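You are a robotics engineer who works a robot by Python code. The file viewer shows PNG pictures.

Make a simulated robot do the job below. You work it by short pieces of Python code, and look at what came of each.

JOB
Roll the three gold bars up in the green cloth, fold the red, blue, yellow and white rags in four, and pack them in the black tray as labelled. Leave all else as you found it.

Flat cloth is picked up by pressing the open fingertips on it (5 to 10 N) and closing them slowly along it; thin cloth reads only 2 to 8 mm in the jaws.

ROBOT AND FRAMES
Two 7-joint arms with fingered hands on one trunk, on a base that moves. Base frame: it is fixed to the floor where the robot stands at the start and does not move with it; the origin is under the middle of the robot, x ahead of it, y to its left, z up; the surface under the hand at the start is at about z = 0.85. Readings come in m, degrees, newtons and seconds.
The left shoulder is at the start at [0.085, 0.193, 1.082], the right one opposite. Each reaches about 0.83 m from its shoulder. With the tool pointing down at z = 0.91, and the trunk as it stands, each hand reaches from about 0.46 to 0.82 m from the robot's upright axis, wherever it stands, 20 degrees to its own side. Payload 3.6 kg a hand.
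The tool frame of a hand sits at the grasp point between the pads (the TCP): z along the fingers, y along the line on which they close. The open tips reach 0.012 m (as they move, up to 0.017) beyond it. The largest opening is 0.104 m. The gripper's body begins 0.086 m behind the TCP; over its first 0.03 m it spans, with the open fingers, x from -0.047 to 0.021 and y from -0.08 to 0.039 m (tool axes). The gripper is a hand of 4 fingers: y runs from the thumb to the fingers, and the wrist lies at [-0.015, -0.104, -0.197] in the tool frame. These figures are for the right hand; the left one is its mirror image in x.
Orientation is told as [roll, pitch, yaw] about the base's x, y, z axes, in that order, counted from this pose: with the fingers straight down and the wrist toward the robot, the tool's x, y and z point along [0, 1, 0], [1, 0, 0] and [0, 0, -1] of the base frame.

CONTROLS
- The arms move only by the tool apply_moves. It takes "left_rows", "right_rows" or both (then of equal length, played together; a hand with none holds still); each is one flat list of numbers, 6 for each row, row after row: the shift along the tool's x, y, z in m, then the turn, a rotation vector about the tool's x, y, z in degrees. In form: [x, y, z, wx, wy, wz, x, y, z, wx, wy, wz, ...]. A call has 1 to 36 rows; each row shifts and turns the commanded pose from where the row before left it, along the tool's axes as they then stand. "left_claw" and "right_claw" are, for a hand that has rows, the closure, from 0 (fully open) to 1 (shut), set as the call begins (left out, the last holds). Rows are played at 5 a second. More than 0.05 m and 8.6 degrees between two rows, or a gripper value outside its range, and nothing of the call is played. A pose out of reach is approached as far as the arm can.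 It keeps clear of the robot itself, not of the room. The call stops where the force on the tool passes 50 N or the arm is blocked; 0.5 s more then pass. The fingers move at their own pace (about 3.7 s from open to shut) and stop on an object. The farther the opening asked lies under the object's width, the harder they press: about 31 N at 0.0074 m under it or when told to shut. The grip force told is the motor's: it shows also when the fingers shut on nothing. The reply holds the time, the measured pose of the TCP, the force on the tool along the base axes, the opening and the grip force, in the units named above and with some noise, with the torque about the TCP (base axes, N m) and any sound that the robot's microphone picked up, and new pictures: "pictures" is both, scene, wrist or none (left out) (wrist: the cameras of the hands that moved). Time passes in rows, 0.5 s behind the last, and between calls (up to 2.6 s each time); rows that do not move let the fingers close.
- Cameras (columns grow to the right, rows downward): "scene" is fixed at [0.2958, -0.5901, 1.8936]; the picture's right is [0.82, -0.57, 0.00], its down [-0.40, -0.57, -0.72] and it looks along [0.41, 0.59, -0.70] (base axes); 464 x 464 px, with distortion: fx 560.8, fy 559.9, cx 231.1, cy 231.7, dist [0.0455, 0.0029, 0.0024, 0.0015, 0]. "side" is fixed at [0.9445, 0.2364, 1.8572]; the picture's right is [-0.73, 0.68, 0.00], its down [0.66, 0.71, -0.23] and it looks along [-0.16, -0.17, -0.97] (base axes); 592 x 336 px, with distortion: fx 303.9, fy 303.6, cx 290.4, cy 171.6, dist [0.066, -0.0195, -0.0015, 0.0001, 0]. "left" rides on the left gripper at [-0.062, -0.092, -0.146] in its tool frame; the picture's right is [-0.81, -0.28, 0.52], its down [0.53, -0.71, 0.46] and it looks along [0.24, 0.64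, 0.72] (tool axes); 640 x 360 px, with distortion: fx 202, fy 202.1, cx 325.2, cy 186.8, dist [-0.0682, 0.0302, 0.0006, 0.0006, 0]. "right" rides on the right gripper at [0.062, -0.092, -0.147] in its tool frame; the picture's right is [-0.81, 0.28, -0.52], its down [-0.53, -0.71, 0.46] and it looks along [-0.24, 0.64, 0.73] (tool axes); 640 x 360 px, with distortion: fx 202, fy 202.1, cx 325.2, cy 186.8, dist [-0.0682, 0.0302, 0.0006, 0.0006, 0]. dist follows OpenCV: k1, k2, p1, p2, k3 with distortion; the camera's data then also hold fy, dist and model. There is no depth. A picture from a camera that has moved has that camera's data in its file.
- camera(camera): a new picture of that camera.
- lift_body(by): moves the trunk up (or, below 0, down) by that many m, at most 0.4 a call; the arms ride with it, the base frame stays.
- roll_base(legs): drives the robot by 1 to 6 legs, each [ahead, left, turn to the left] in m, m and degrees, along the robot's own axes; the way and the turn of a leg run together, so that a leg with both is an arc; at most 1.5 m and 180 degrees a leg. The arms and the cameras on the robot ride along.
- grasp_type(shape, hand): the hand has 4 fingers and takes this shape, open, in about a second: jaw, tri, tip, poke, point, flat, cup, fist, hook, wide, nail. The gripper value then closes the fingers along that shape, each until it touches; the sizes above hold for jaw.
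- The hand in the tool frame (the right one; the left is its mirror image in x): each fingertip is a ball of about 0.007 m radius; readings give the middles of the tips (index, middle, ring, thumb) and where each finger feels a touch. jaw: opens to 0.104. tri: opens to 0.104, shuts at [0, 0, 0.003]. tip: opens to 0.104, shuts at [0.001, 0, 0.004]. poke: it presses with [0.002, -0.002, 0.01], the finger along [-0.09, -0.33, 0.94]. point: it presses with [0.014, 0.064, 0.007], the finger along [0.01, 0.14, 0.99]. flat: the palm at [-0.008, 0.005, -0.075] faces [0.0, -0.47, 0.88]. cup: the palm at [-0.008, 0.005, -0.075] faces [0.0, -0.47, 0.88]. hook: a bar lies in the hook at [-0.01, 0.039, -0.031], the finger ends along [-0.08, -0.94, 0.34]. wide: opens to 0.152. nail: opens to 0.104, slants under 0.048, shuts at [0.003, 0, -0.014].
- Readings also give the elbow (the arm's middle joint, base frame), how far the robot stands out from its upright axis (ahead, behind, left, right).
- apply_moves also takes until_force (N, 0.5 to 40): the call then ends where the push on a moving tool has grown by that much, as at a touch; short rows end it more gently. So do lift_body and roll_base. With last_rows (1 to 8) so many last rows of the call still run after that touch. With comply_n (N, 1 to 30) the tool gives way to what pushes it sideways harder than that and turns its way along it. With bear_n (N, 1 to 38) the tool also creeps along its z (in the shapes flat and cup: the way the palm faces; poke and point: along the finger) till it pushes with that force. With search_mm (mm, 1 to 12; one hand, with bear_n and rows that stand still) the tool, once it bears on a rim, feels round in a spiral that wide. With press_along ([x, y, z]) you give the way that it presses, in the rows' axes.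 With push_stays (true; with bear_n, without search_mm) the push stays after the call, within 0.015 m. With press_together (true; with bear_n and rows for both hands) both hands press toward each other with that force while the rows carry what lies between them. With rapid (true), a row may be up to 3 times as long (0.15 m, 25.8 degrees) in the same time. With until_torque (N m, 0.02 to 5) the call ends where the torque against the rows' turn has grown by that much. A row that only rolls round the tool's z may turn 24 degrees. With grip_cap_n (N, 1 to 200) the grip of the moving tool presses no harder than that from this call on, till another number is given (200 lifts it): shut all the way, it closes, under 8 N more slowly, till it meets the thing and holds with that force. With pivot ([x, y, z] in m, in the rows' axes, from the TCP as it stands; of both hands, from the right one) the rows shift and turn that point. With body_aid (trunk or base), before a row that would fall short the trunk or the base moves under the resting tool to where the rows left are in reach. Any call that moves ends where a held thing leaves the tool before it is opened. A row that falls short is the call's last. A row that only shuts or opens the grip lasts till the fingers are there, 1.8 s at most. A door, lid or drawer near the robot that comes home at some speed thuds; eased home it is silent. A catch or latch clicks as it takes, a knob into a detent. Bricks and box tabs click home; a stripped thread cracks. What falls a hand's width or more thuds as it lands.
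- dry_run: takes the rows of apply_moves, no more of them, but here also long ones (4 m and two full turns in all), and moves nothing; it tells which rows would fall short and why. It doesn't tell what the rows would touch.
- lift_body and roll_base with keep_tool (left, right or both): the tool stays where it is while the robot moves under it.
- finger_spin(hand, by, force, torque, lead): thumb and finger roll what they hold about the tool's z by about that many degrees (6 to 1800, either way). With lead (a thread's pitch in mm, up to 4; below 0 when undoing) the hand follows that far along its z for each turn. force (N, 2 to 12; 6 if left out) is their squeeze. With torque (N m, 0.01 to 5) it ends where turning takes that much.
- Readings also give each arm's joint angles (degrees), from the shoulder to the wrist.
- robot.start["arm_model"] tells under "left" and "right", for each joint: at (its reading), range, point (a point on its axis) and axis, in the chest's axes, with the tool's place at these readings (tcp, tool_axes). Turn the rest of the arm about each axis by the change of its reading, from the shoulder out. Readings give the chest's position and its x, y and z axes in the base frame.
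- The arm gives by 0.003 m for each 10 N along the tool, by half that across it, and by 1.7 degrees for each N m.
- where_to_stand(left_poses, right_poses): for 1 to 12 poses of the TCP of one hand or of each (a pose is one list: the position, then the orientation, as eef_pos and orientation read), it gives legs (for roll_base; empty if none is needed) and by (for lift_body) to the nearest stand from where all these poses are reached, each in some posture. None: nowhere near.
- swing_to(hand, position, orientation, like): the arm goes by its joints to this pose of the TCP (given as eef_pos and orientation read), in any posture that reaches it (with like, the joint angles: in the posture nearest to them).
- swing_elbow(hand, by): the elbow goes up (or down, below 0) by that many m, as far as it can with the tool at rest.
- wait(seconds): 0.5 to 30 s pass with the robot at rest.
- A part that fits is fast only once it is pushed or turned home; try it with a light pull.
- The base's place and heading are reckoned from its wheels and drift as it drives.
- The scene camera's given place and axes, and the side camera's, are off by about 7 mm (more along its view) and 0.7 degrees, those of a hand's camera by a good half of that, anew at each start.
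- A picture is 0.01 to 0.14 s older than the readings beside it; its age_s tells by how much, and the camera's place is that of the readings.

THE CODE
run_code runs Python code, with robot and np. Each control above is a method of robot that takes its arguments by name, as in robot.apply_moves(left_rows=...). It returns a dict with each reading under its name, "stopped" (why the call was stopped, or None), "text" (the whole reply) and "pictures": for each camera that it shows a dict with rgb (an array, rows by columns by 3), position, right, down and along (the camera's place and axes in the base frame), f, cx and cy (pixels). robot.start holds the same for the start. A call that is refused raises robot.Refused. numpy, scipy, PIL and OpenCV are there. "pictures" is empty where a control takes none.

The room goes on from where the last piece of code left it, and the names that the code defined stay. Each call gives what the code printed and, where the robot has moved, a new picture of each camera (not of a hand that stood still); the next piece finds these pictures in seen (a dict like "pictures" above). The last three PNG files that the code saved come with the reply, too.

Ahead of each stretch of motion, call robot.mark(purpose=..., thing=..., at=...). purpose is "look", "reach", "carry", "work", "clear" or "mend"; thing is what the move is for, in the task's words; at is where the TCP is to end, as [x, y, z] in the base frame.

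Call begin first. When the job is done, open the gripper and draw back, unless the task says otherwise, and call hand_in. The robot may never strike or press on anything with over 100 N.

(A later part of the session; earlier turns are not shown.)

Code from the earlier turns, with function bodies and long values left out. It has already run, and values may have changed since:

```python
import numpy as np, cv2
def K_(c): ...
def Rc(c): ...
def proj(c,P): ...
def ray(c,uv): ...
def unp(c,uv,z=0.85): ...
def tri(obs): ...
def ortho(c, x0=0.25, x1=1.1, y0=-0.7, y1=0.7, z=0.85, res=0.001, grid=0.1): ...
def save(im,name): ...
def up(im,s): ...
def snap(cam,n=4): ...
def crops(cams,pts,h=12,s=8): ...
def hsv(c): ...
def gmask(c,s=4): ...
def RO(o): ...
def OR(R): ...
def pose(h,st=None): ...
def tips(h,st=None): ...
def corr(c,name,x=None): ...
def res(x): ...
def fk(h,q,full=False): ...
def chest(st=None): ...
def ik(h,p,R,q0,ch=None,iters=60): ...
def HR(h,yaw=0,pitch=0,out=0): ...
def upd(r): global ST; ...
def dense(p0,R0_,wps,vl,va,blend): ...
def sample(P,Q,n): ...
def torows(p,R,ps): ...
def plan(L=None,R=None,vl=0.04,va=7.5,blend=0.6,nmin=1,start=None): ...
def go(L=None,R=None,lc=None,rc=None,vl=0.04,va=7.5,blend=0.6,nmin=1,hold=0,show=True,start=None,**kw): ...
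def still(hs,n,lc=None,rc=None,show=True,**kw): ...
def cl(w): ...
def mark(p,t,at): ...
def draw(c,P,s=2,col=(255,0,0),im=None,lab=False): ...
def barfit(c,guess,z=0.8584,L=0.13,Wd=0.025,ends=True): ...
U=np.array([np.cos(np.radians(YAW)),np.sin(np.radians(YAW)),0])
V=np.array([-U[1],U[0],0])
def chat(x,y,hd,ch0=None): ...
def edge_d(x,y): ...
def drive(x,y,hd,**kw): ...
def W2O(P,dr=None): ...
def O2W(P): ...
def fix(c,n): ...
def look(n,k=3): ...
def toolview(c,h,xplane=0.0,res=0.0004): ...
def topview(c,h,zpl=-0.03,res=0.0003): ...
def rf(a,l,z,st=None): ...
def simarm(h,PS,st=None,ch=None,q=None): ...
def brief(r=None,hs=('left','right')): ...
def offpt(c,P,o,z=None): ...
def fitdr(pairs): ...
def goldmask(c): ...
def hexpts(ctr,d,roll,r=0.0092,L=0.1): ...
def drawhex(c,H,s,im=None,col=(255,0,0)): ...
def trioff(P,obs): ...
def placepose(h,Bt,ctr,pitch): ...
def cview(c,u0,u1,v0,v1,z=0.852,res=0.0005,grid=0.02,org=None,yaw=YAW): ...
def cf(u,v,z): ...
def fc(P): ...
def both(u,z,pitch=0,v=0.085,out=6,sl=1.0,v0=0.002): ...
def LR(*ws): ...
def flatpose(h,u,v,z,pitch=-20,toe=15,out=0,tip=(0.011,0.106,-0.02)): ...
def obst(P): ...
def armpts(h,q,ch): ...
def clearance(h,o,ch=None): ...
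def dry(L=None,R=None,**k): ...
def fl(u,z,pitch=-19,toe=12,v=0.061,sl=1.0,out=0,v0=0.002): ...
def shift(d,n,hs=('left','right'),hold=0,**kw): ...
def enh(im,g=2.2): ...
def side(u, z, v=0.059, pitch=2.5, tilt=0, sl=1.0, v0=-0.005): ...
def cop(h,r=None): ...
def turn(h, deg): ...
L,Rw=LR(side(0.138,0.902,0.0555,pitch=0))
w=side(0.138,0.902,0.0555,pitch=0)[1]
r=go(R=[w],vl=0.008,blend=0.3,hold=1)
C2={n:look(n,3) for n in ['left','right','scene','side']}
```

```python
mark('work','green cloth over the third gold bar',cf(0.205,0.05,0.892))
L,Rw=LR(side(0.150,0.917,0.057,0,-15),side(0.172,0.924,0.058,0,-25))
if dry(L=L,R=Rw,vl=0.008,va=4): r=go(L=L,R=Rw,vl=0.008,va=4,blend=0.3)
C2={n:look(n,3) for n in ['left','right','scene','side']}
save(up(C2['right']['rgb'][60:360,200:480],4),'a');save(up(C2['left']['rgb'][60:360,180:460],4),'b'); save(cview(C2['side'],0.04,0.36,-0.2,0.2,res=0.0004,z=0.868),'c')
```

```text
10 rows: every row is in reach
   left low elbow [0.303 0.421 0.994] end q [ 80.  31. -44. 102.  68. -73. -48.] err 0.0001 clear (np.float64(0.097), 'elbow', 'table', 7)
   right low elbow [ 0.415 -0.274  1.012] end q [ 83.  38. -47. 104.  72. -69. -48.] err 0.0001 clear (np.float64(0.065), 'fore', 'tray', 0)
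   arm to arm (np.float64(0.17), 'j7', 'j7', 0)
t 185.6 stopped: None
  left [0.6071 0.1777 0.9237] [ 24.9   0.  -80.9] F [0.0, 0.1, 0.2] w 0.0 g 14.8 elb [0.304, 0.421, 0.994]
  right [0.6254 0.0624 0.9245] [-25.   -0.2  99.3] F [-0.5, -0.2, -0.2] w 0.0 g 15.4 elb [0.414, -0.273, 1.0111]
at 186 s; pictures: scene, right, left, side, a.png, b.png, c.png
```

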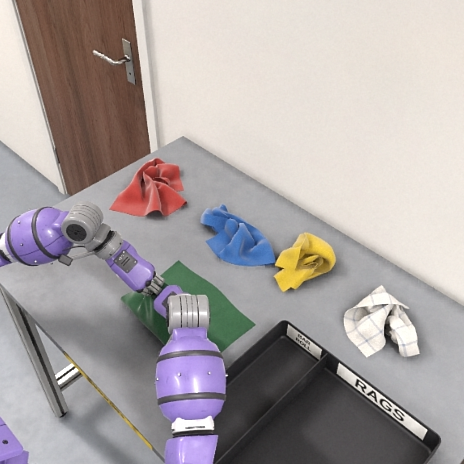

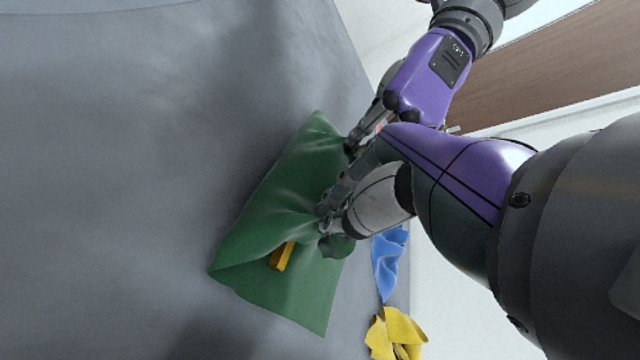

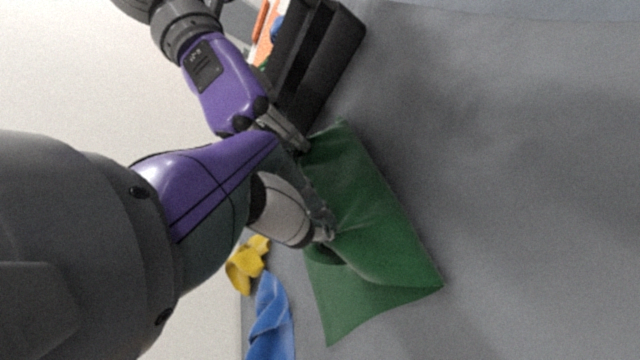

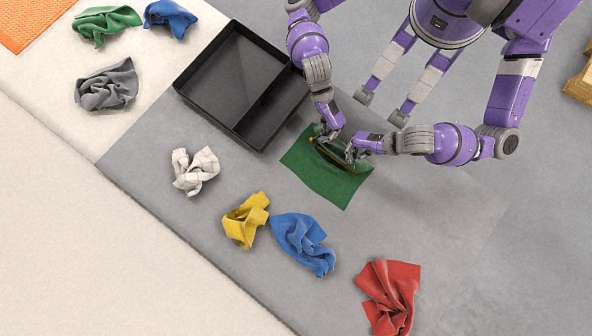

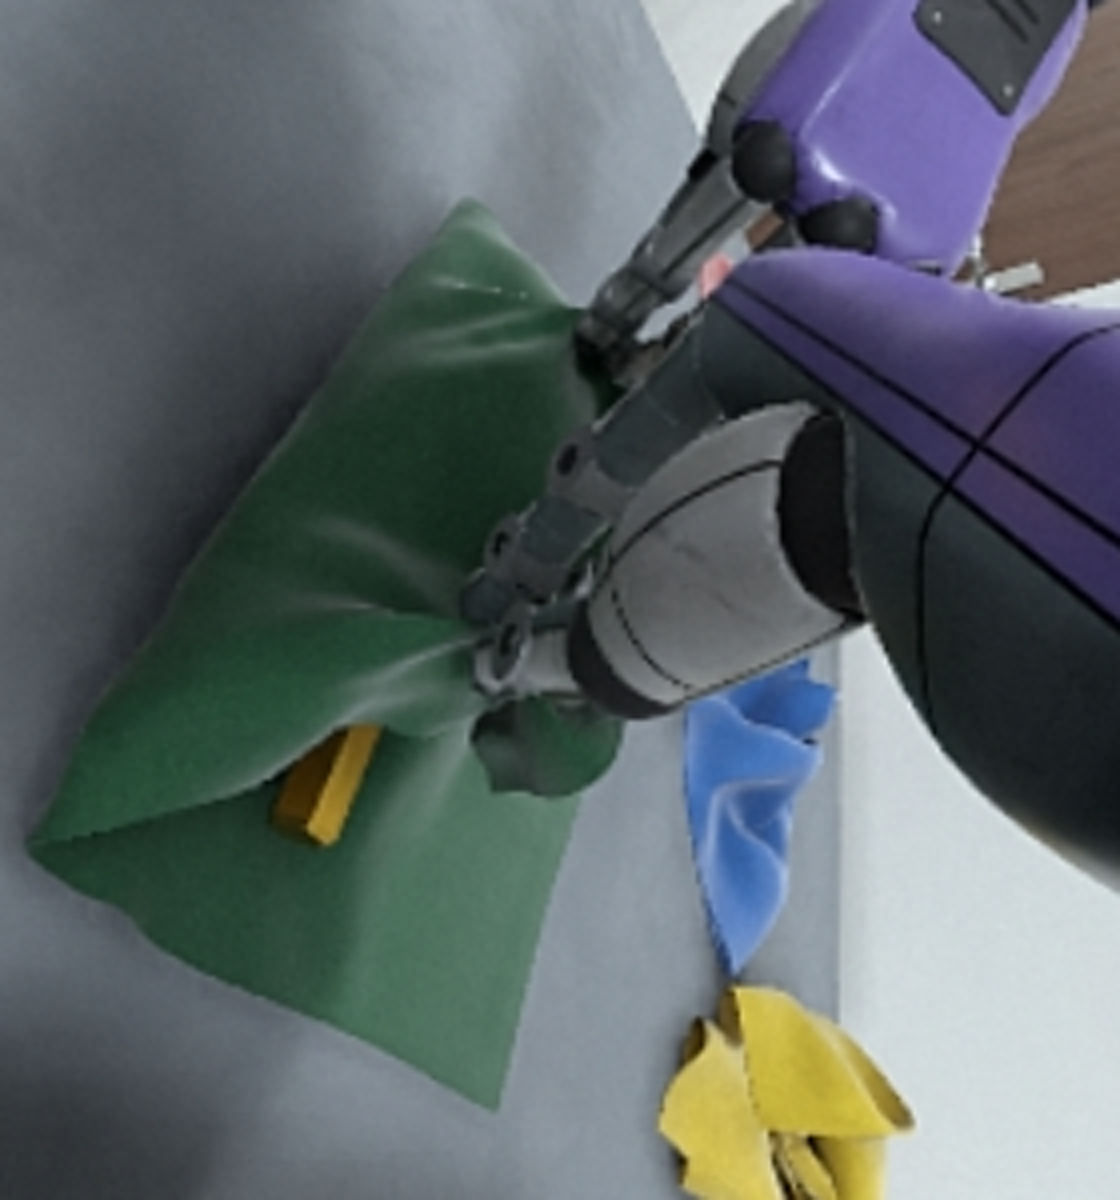

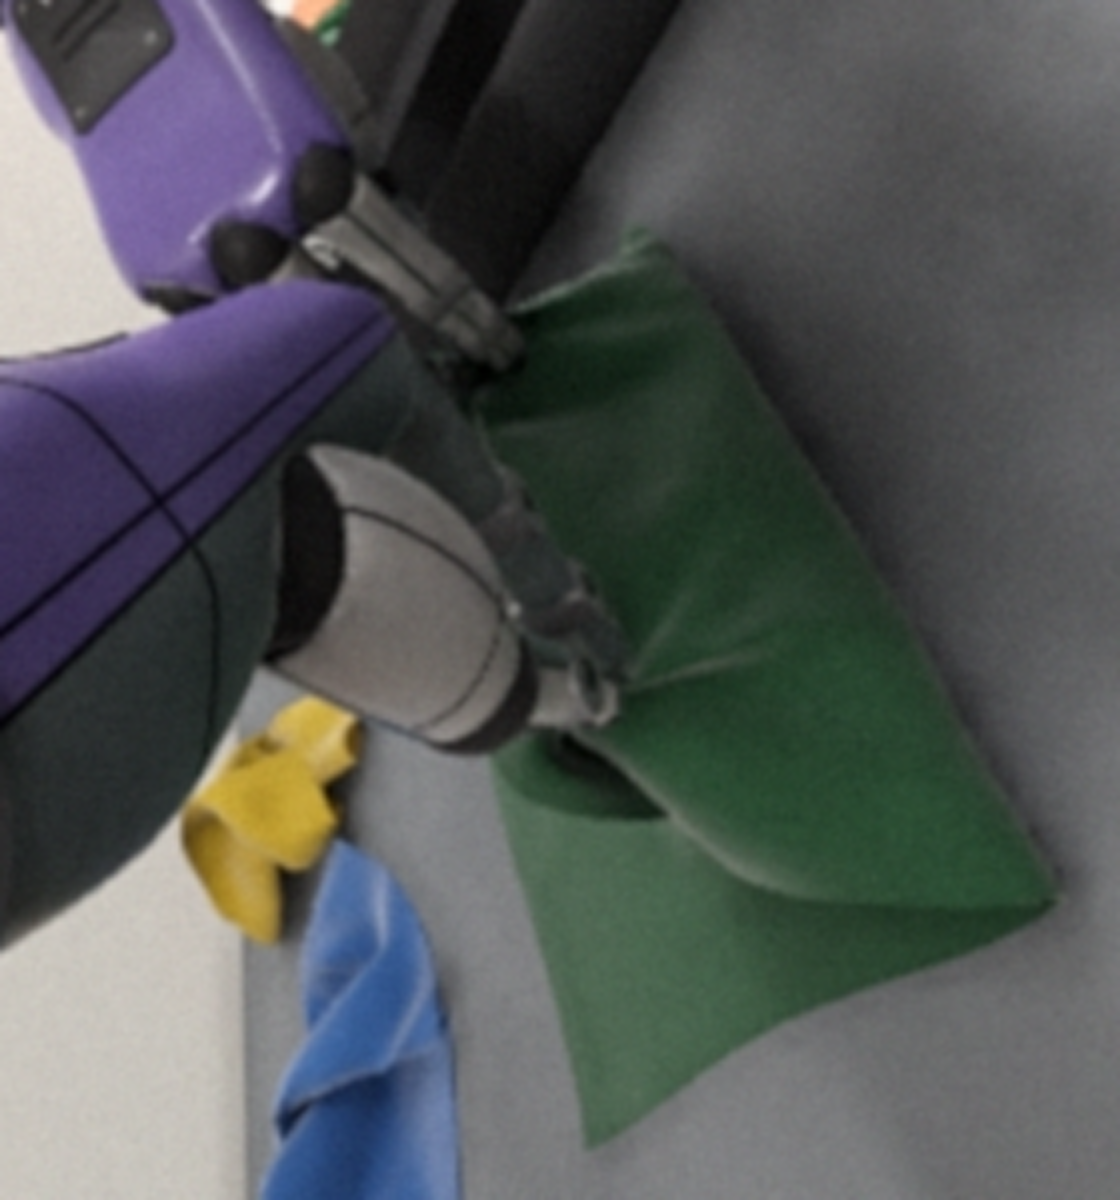

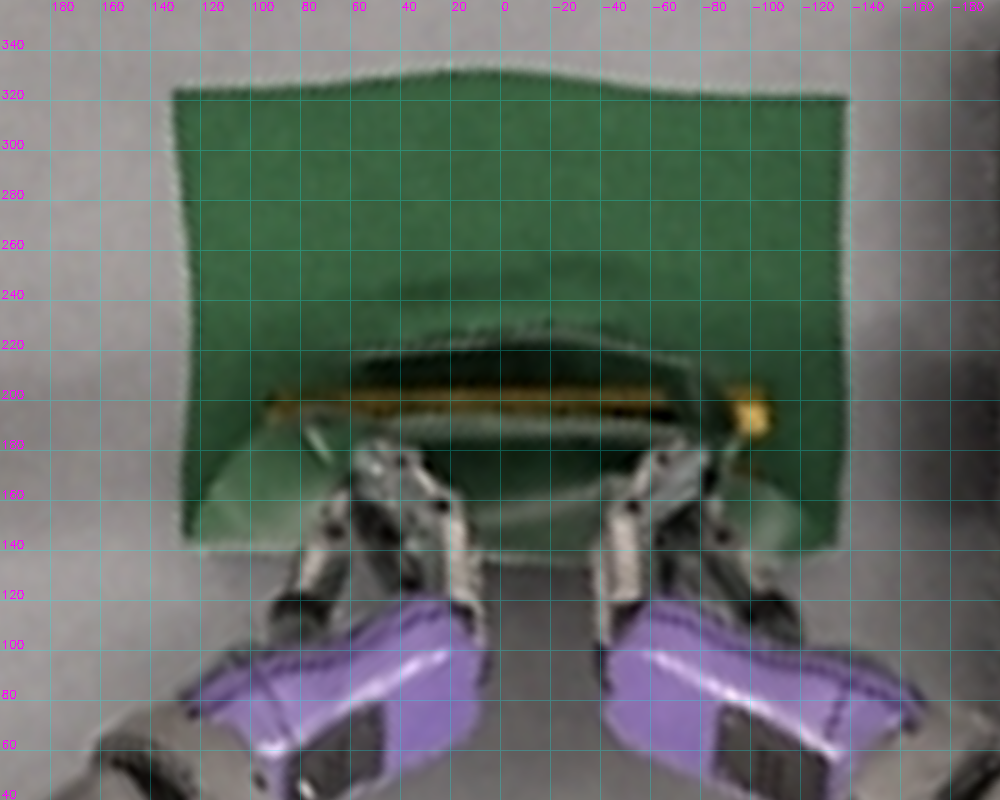

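```python
L,Rw=LR(side(0.197,0.912,0.058,0,-20),side(0.207,0.895,0.058,0,-8),side(0.195,0.8835,0.057,-1,0))
r=go(L=L,R=Rw,vl=0.008,va=4,blend=0.3)
C2={n:look(n,3) for n in ['left','right','scene','side']}
save(up(C2['right']['rgb'][60:360,200:480],4),'a');save(up(C2['left']['rgb'][60:360,180:460],4),'b'); save(cview(C2['side'],0.04,0.36,-0.2,0.2,res=0.0004,z=0.868),'c')
```

```text
t 188.4 stopped: None
  left [0.6292 0.1786 0.8844] [  0.3  -0.9 -80.7] F [0.1, 0.3, 0.5] w 0.0 g 15.0 elb [0.355, 0.368, 1.017]
  right [0.6476 0.0672 0.8835] [-0.2 -0.6 99.2] F [-0.4, 0.0, 0.1] w 0.0 g 14.8 elb [0.449, -0.202, 1.026]
at 188 s; pictures: scene, right, left, side, a.png, b.png, c.png
```

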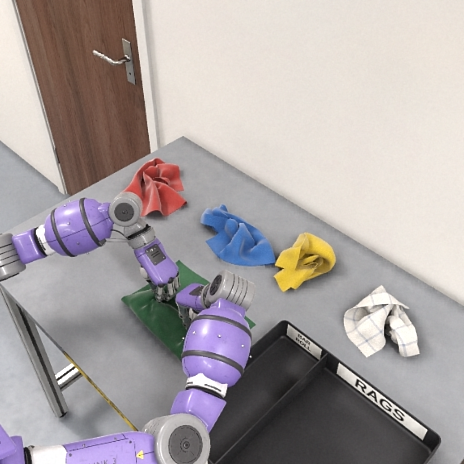

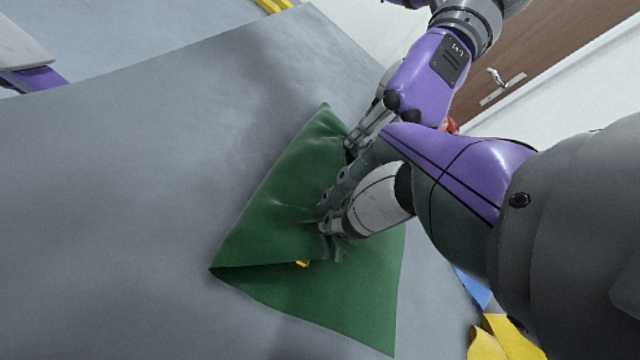

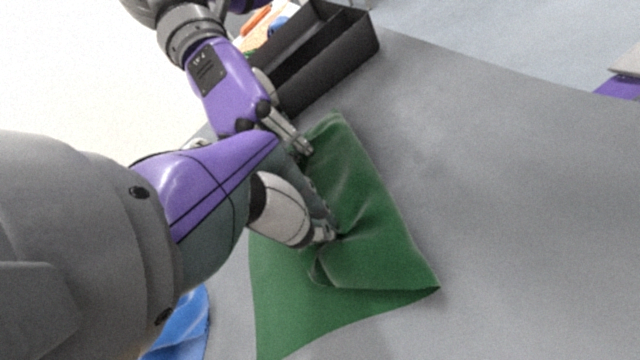

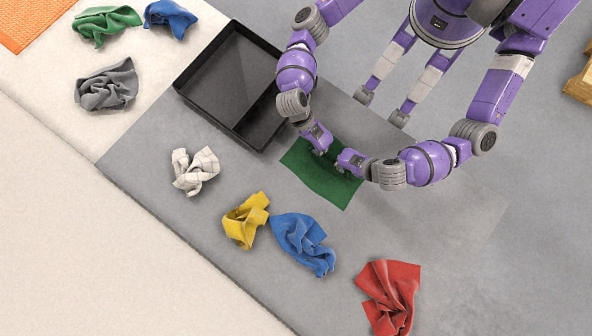

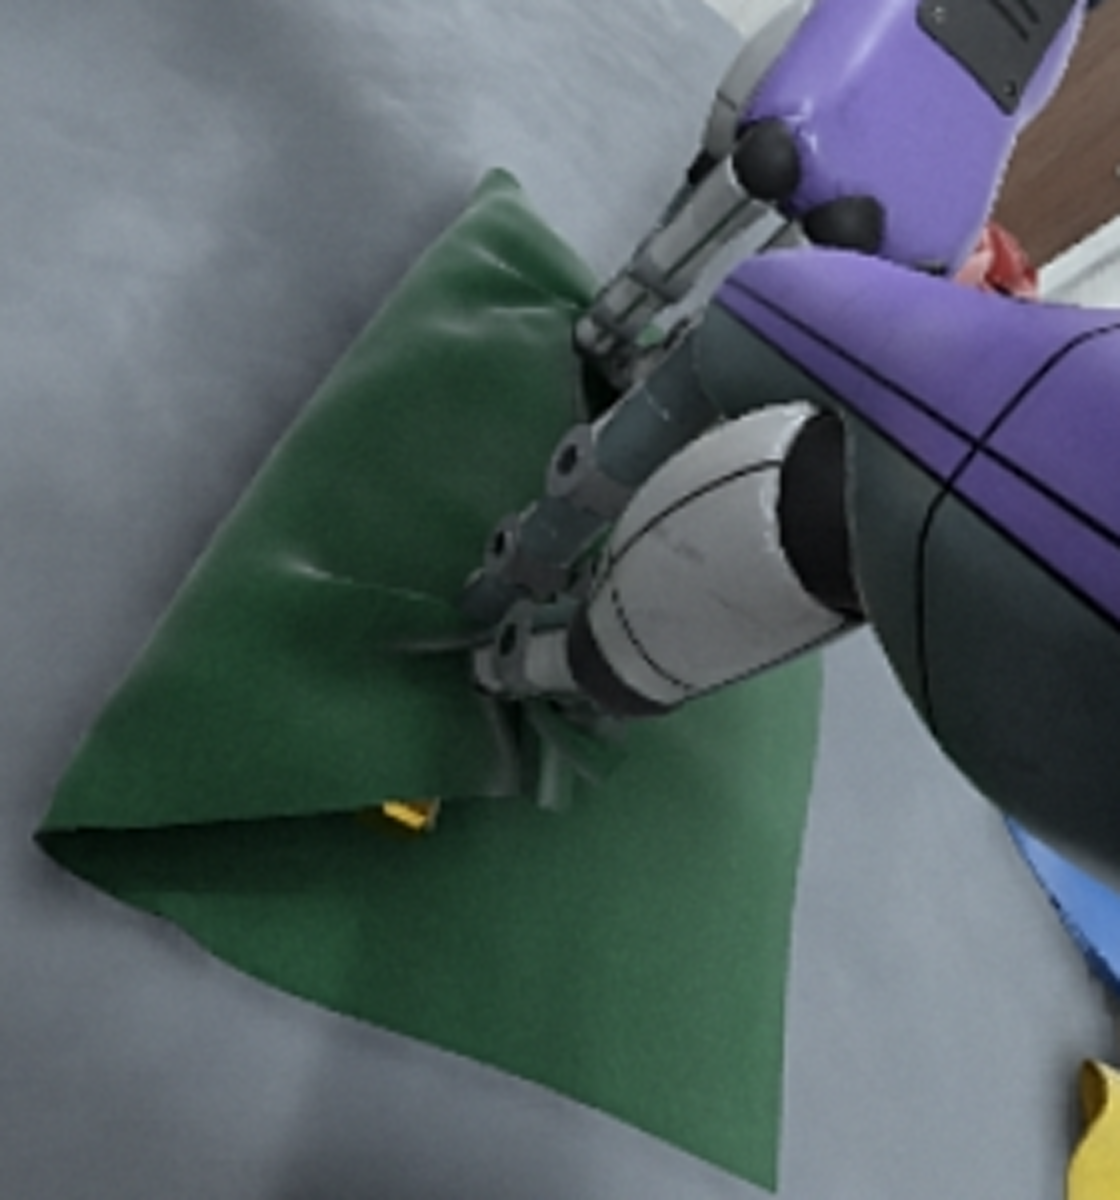

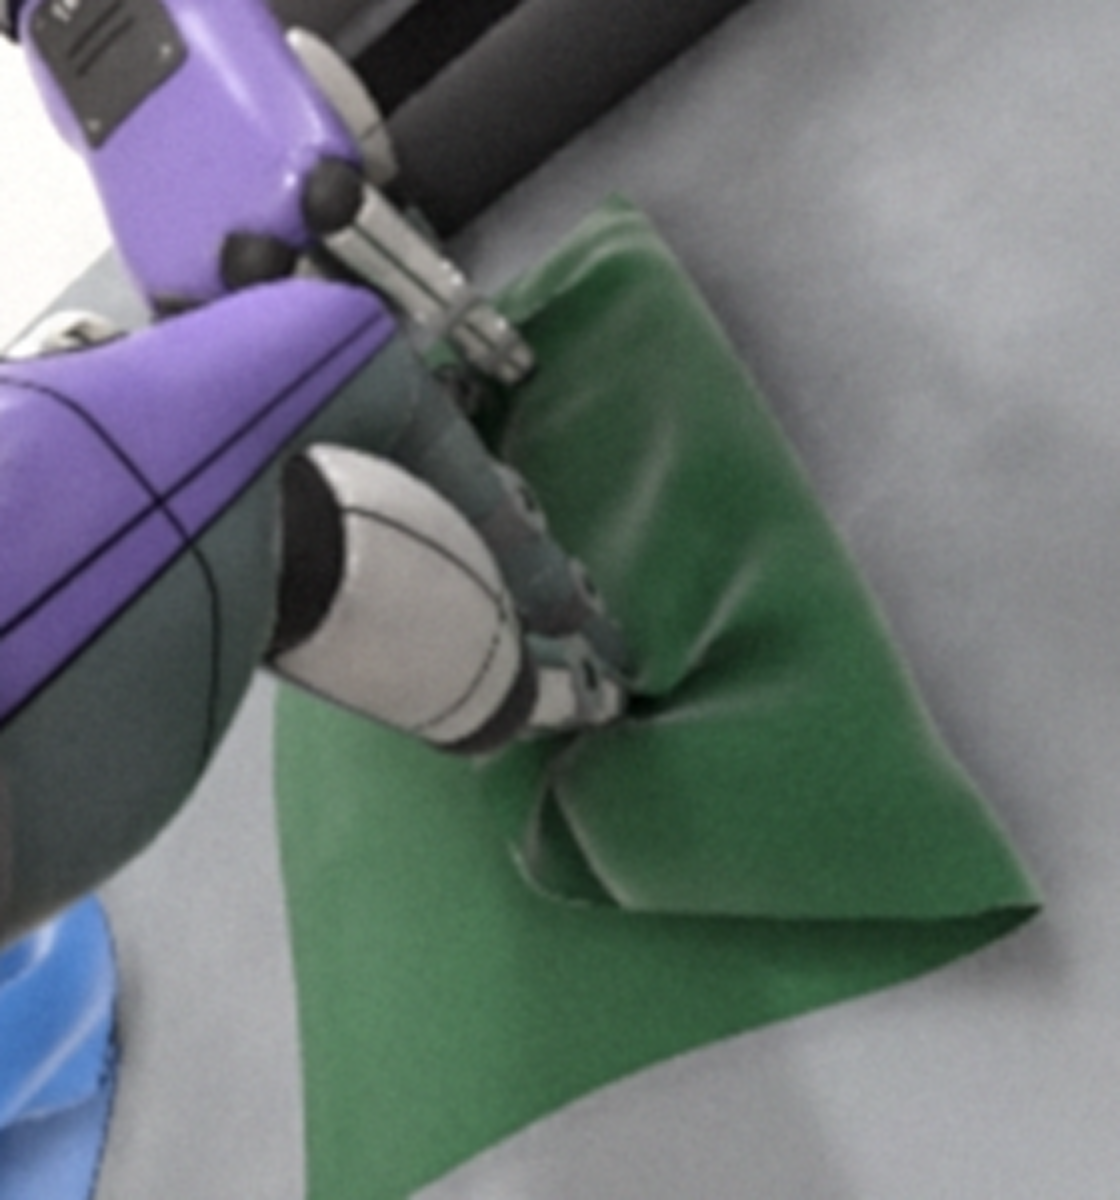

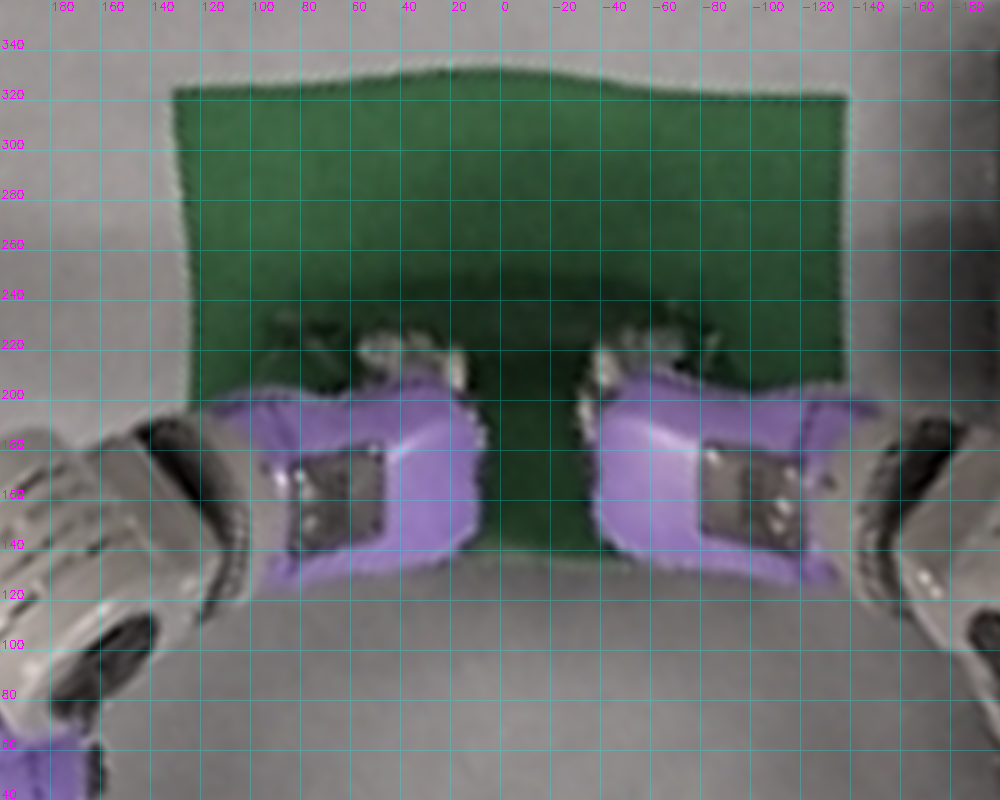

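```python
r=shift(-0.003*U,1,hold=3,bear_n=3); print(fc(tips('left')),fc(tips('right')),cop('left'),cop('right'))
r=shift({'left':0.018*V,'right':-0.020*V},7,hold=1,left_claw=cl(0.036),right_claw=cl(0.040),bear_n=3)
mark('reach','far edge of the green cloth',cf(0.30,0.09,0.865))
L,Rw=LR(side(0.195,0.91,0.08,-1,0,sl=0.6),both(0.29,0.915,-1,v=0.09,v0=-0.002))
if dry(L=L,R=Rw): r=go(L=L,R=Rw,lc=cl(0.032),rc=cl(0.032))
C2={n:look(n,3) for n in ['left','right','scene','side']}
save(up(C2['right']['rgb'][40:360,0:440],3),'a');save(up(C2['left']['rgb'][40:360,200:640],3),'b'); save(cview(C2['side'],0.04,0.36,-0.2,0.2,res=0.0004,z=0.868),'c')
```

```text
t 189.5 stopped: None
  left [0.626  0.1789 0.882 ] [  0.3  -0.9 -80.7] F [0.2, 0.0, 1.8] w 0.0 g 15.6 elb [0.352, 0.37, 1.014]
  right [0.6451 0.0664 0.8804] [-0.3 -0.6 99.2] F [-0.2, 0.2, 3.3] w 0.0 g 14.6 elb [0.447, -0.205, 1.023]
     left_mean force : [0.17, 0.1, 1.22]
     right_mean force : [-0.22, -0.12, 1.48]
[[0.1882 0.0514 0.8795]
 [0.2031 0.05   0.8786]
 [0.2186 0.0516 0.8826]
 [0.1935 0.0586 0.878 ]] [[ 0.1846 -0.0585  0.8757]
 [ 0.2039 -0.0622  0.8766]
 [ 0.2201 -0.0623  0.881 ]
 [ 0.1925 -0.0694  0.8762]] [-0.0073 -0.0234] [-0.0077 -0.0075]
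t 191.6 stopped: None
  left [0.6231 0.1966 0.8802] [  0.3  -0.9 -80.7] F [0.4, -0.5, 2.6] w 0.037 g 0.0 elb [0.347, 0.379, 1.014]
  right [0.6479 0.0467 0.879 ] [ 0.  -1.1 99.2] F [-0.5, 0.4, 3.5] w 0.0253 g 2.0 elb [0.444, -0.216, 1.022]
17 rows: every row is in reach
   left low elbow [0.34  0.386 1.011] end q [ 88.  18. -44.  77.  32. -79.  38.] err 0.0002 clear (np.float64(0.105), 'elbow', 'table', 12)
   right low elbow [ 0.444 -0.216  1.023] end q [ 91.  24. -49.  79.  37. -77.  42.] err 0.0002 clear (np.float64(0.062), 'fore', 'tray', 0)
   arm to arm (np.float64(0.035), 'cam', 'cam', 16)
t 192.8 stopped: stopped in row 4 (left hand): the held thing left the tool; the commanded pose is now the measured one
  left [0.6303 0.2031 0.9062] [ -0.2  -1.2 -76.5] F [0.0, 0.0, 0.1] w 0.0297 g 0.1 elb [0.35, 0.383, 1.024]
  right [0.6548 0.0447 0.9051] [ 0.1 -0.9 95.6] F [-0.5, -0.3, 0.0] w 0.0322 g 0.1 elb [0.448, -0.218, 1.033]
at 193 s; pictures: scene, right, left, side, a.png, b.png, c.png
```

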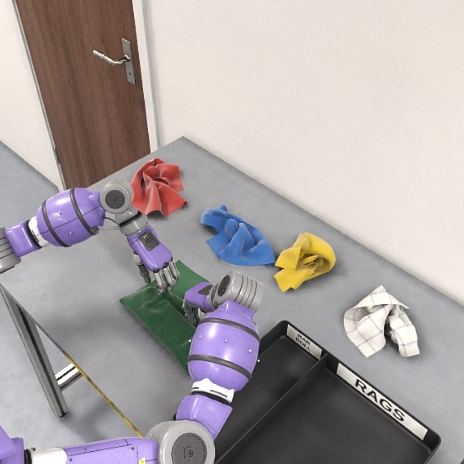

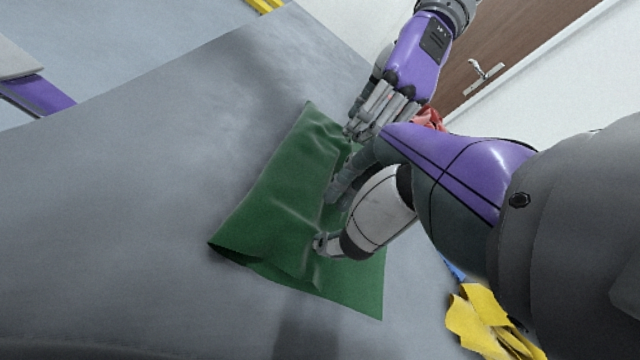

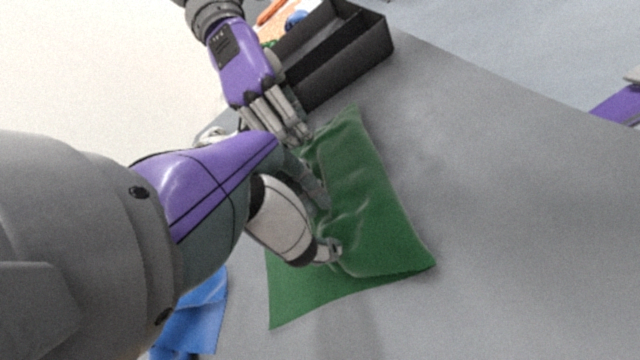

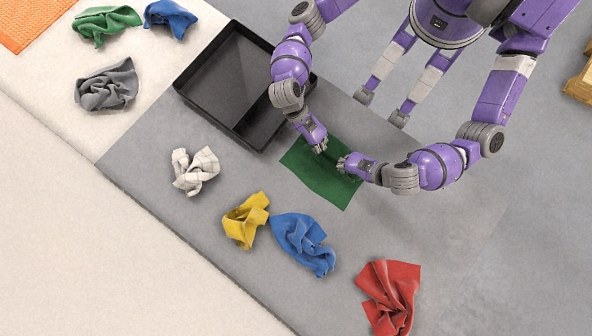

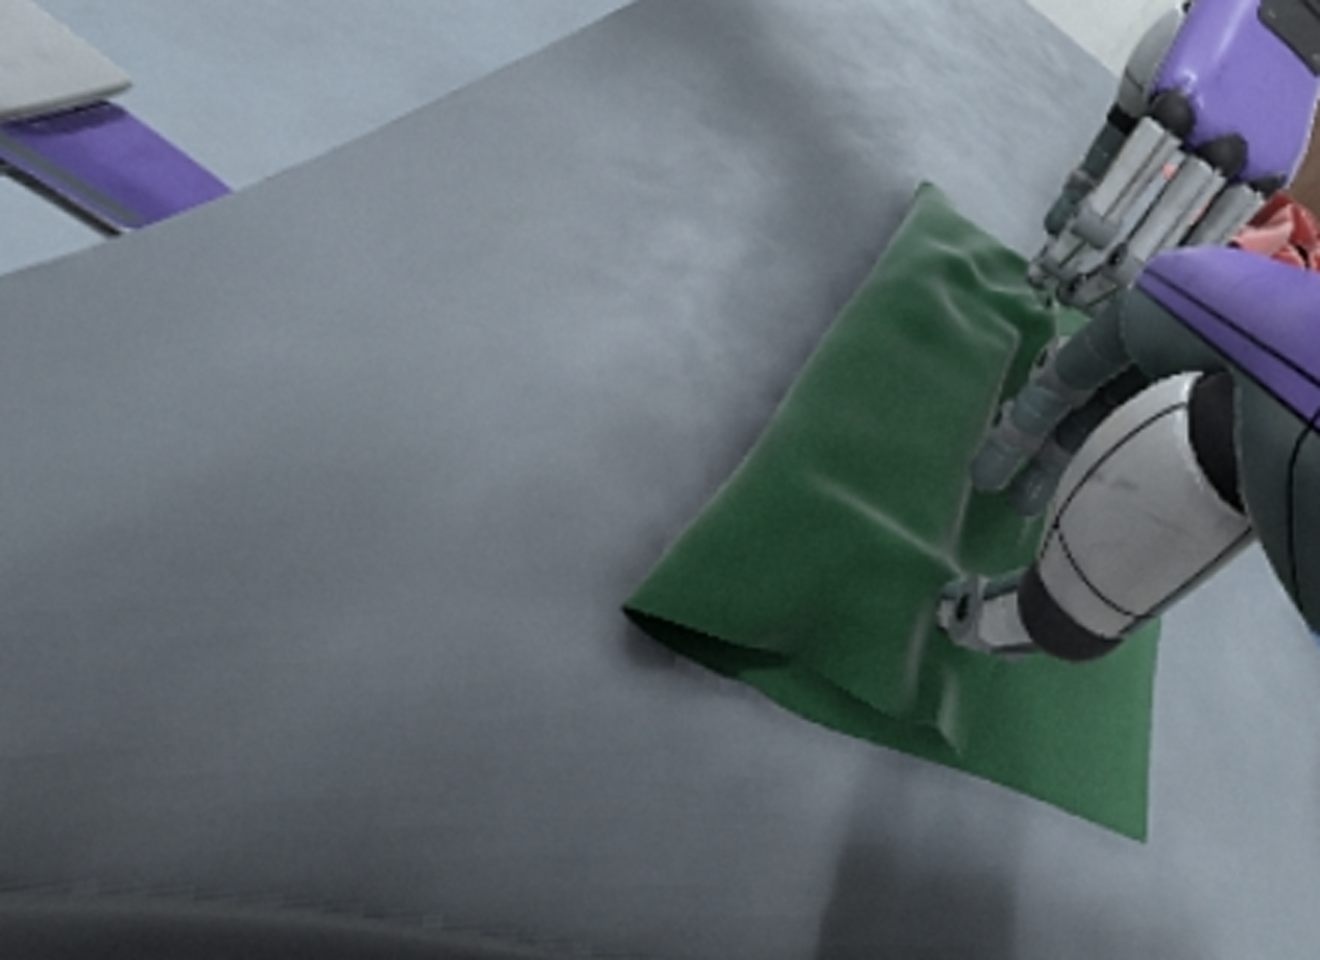

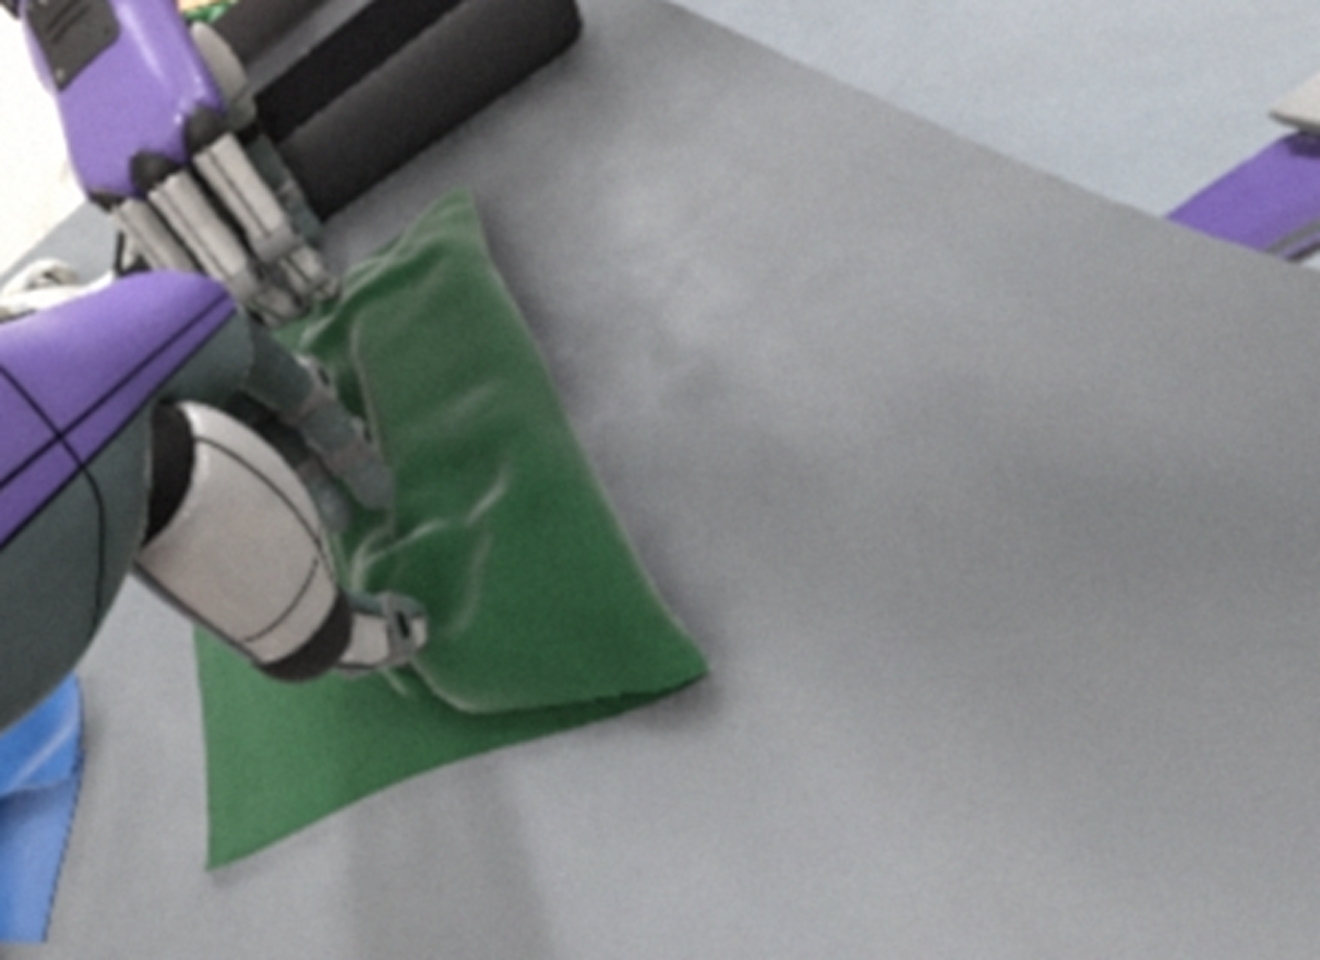

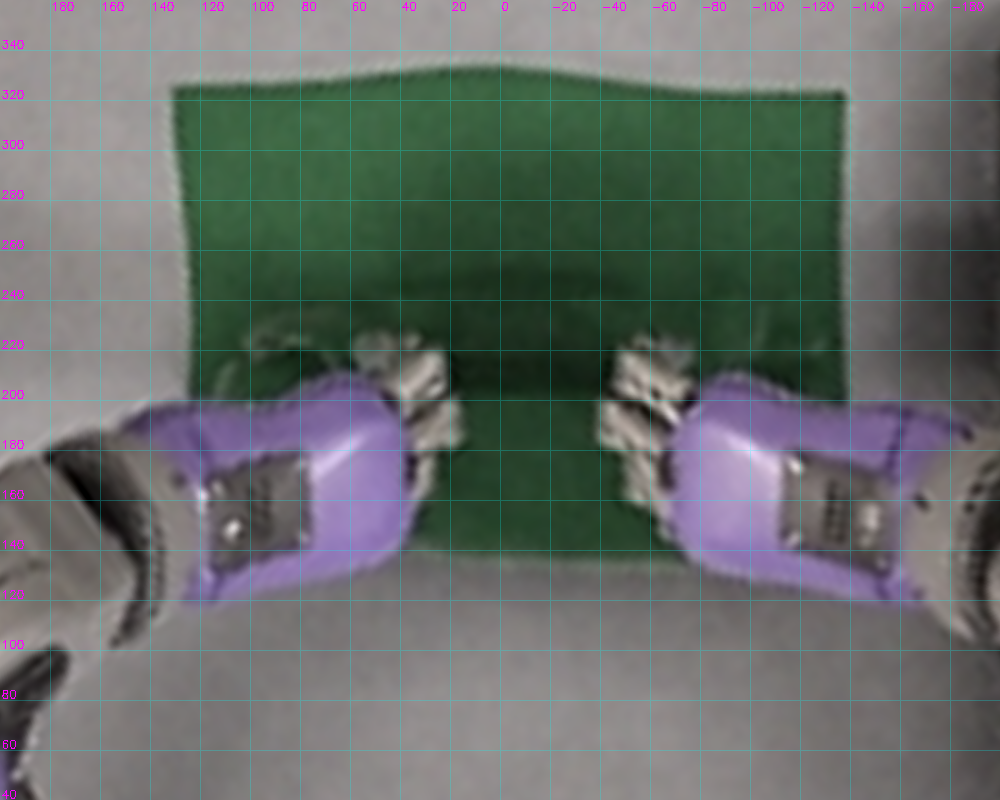

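```python
L,Rw=LR(both(0.29,0.915,-1,v=0.09,v0=-0.002))
r=go(L=L,R=Rw)
C2={n:look(n,3) for n in ['left','right','scene','side']}
save(up(C2['right']['rgb'][40:360,0:440],3),'a');save(up(C2['left']['rgb'][40:360,200:640],3),'b'); save(np.hstack([enh(cview(C2[n],0.08,0.36,-0.17,0.17,res=0.0005,z=0.86),1.8) for n in ['side','scene']]),'c')
```

```text
t 196.1 stopped: None
  left [0.7171 0.23   0.915 ] [-6.1 -1.2  9.1] F [0.0, 0.2, 0.4] w 0.0301 g 0.0 elb [0.355, 0.3579, 1.009]
  right [0.7461 0.0532 0.9149] [ 5.9 -0.9  9.3] F [-0.5, -0.1, -0.2] w 0.0322 g 0.0 elb [0.449, -0.194, 1.023]
at 196 s; pictures: scene, right, left, side, a.png, b.png, c.png
```

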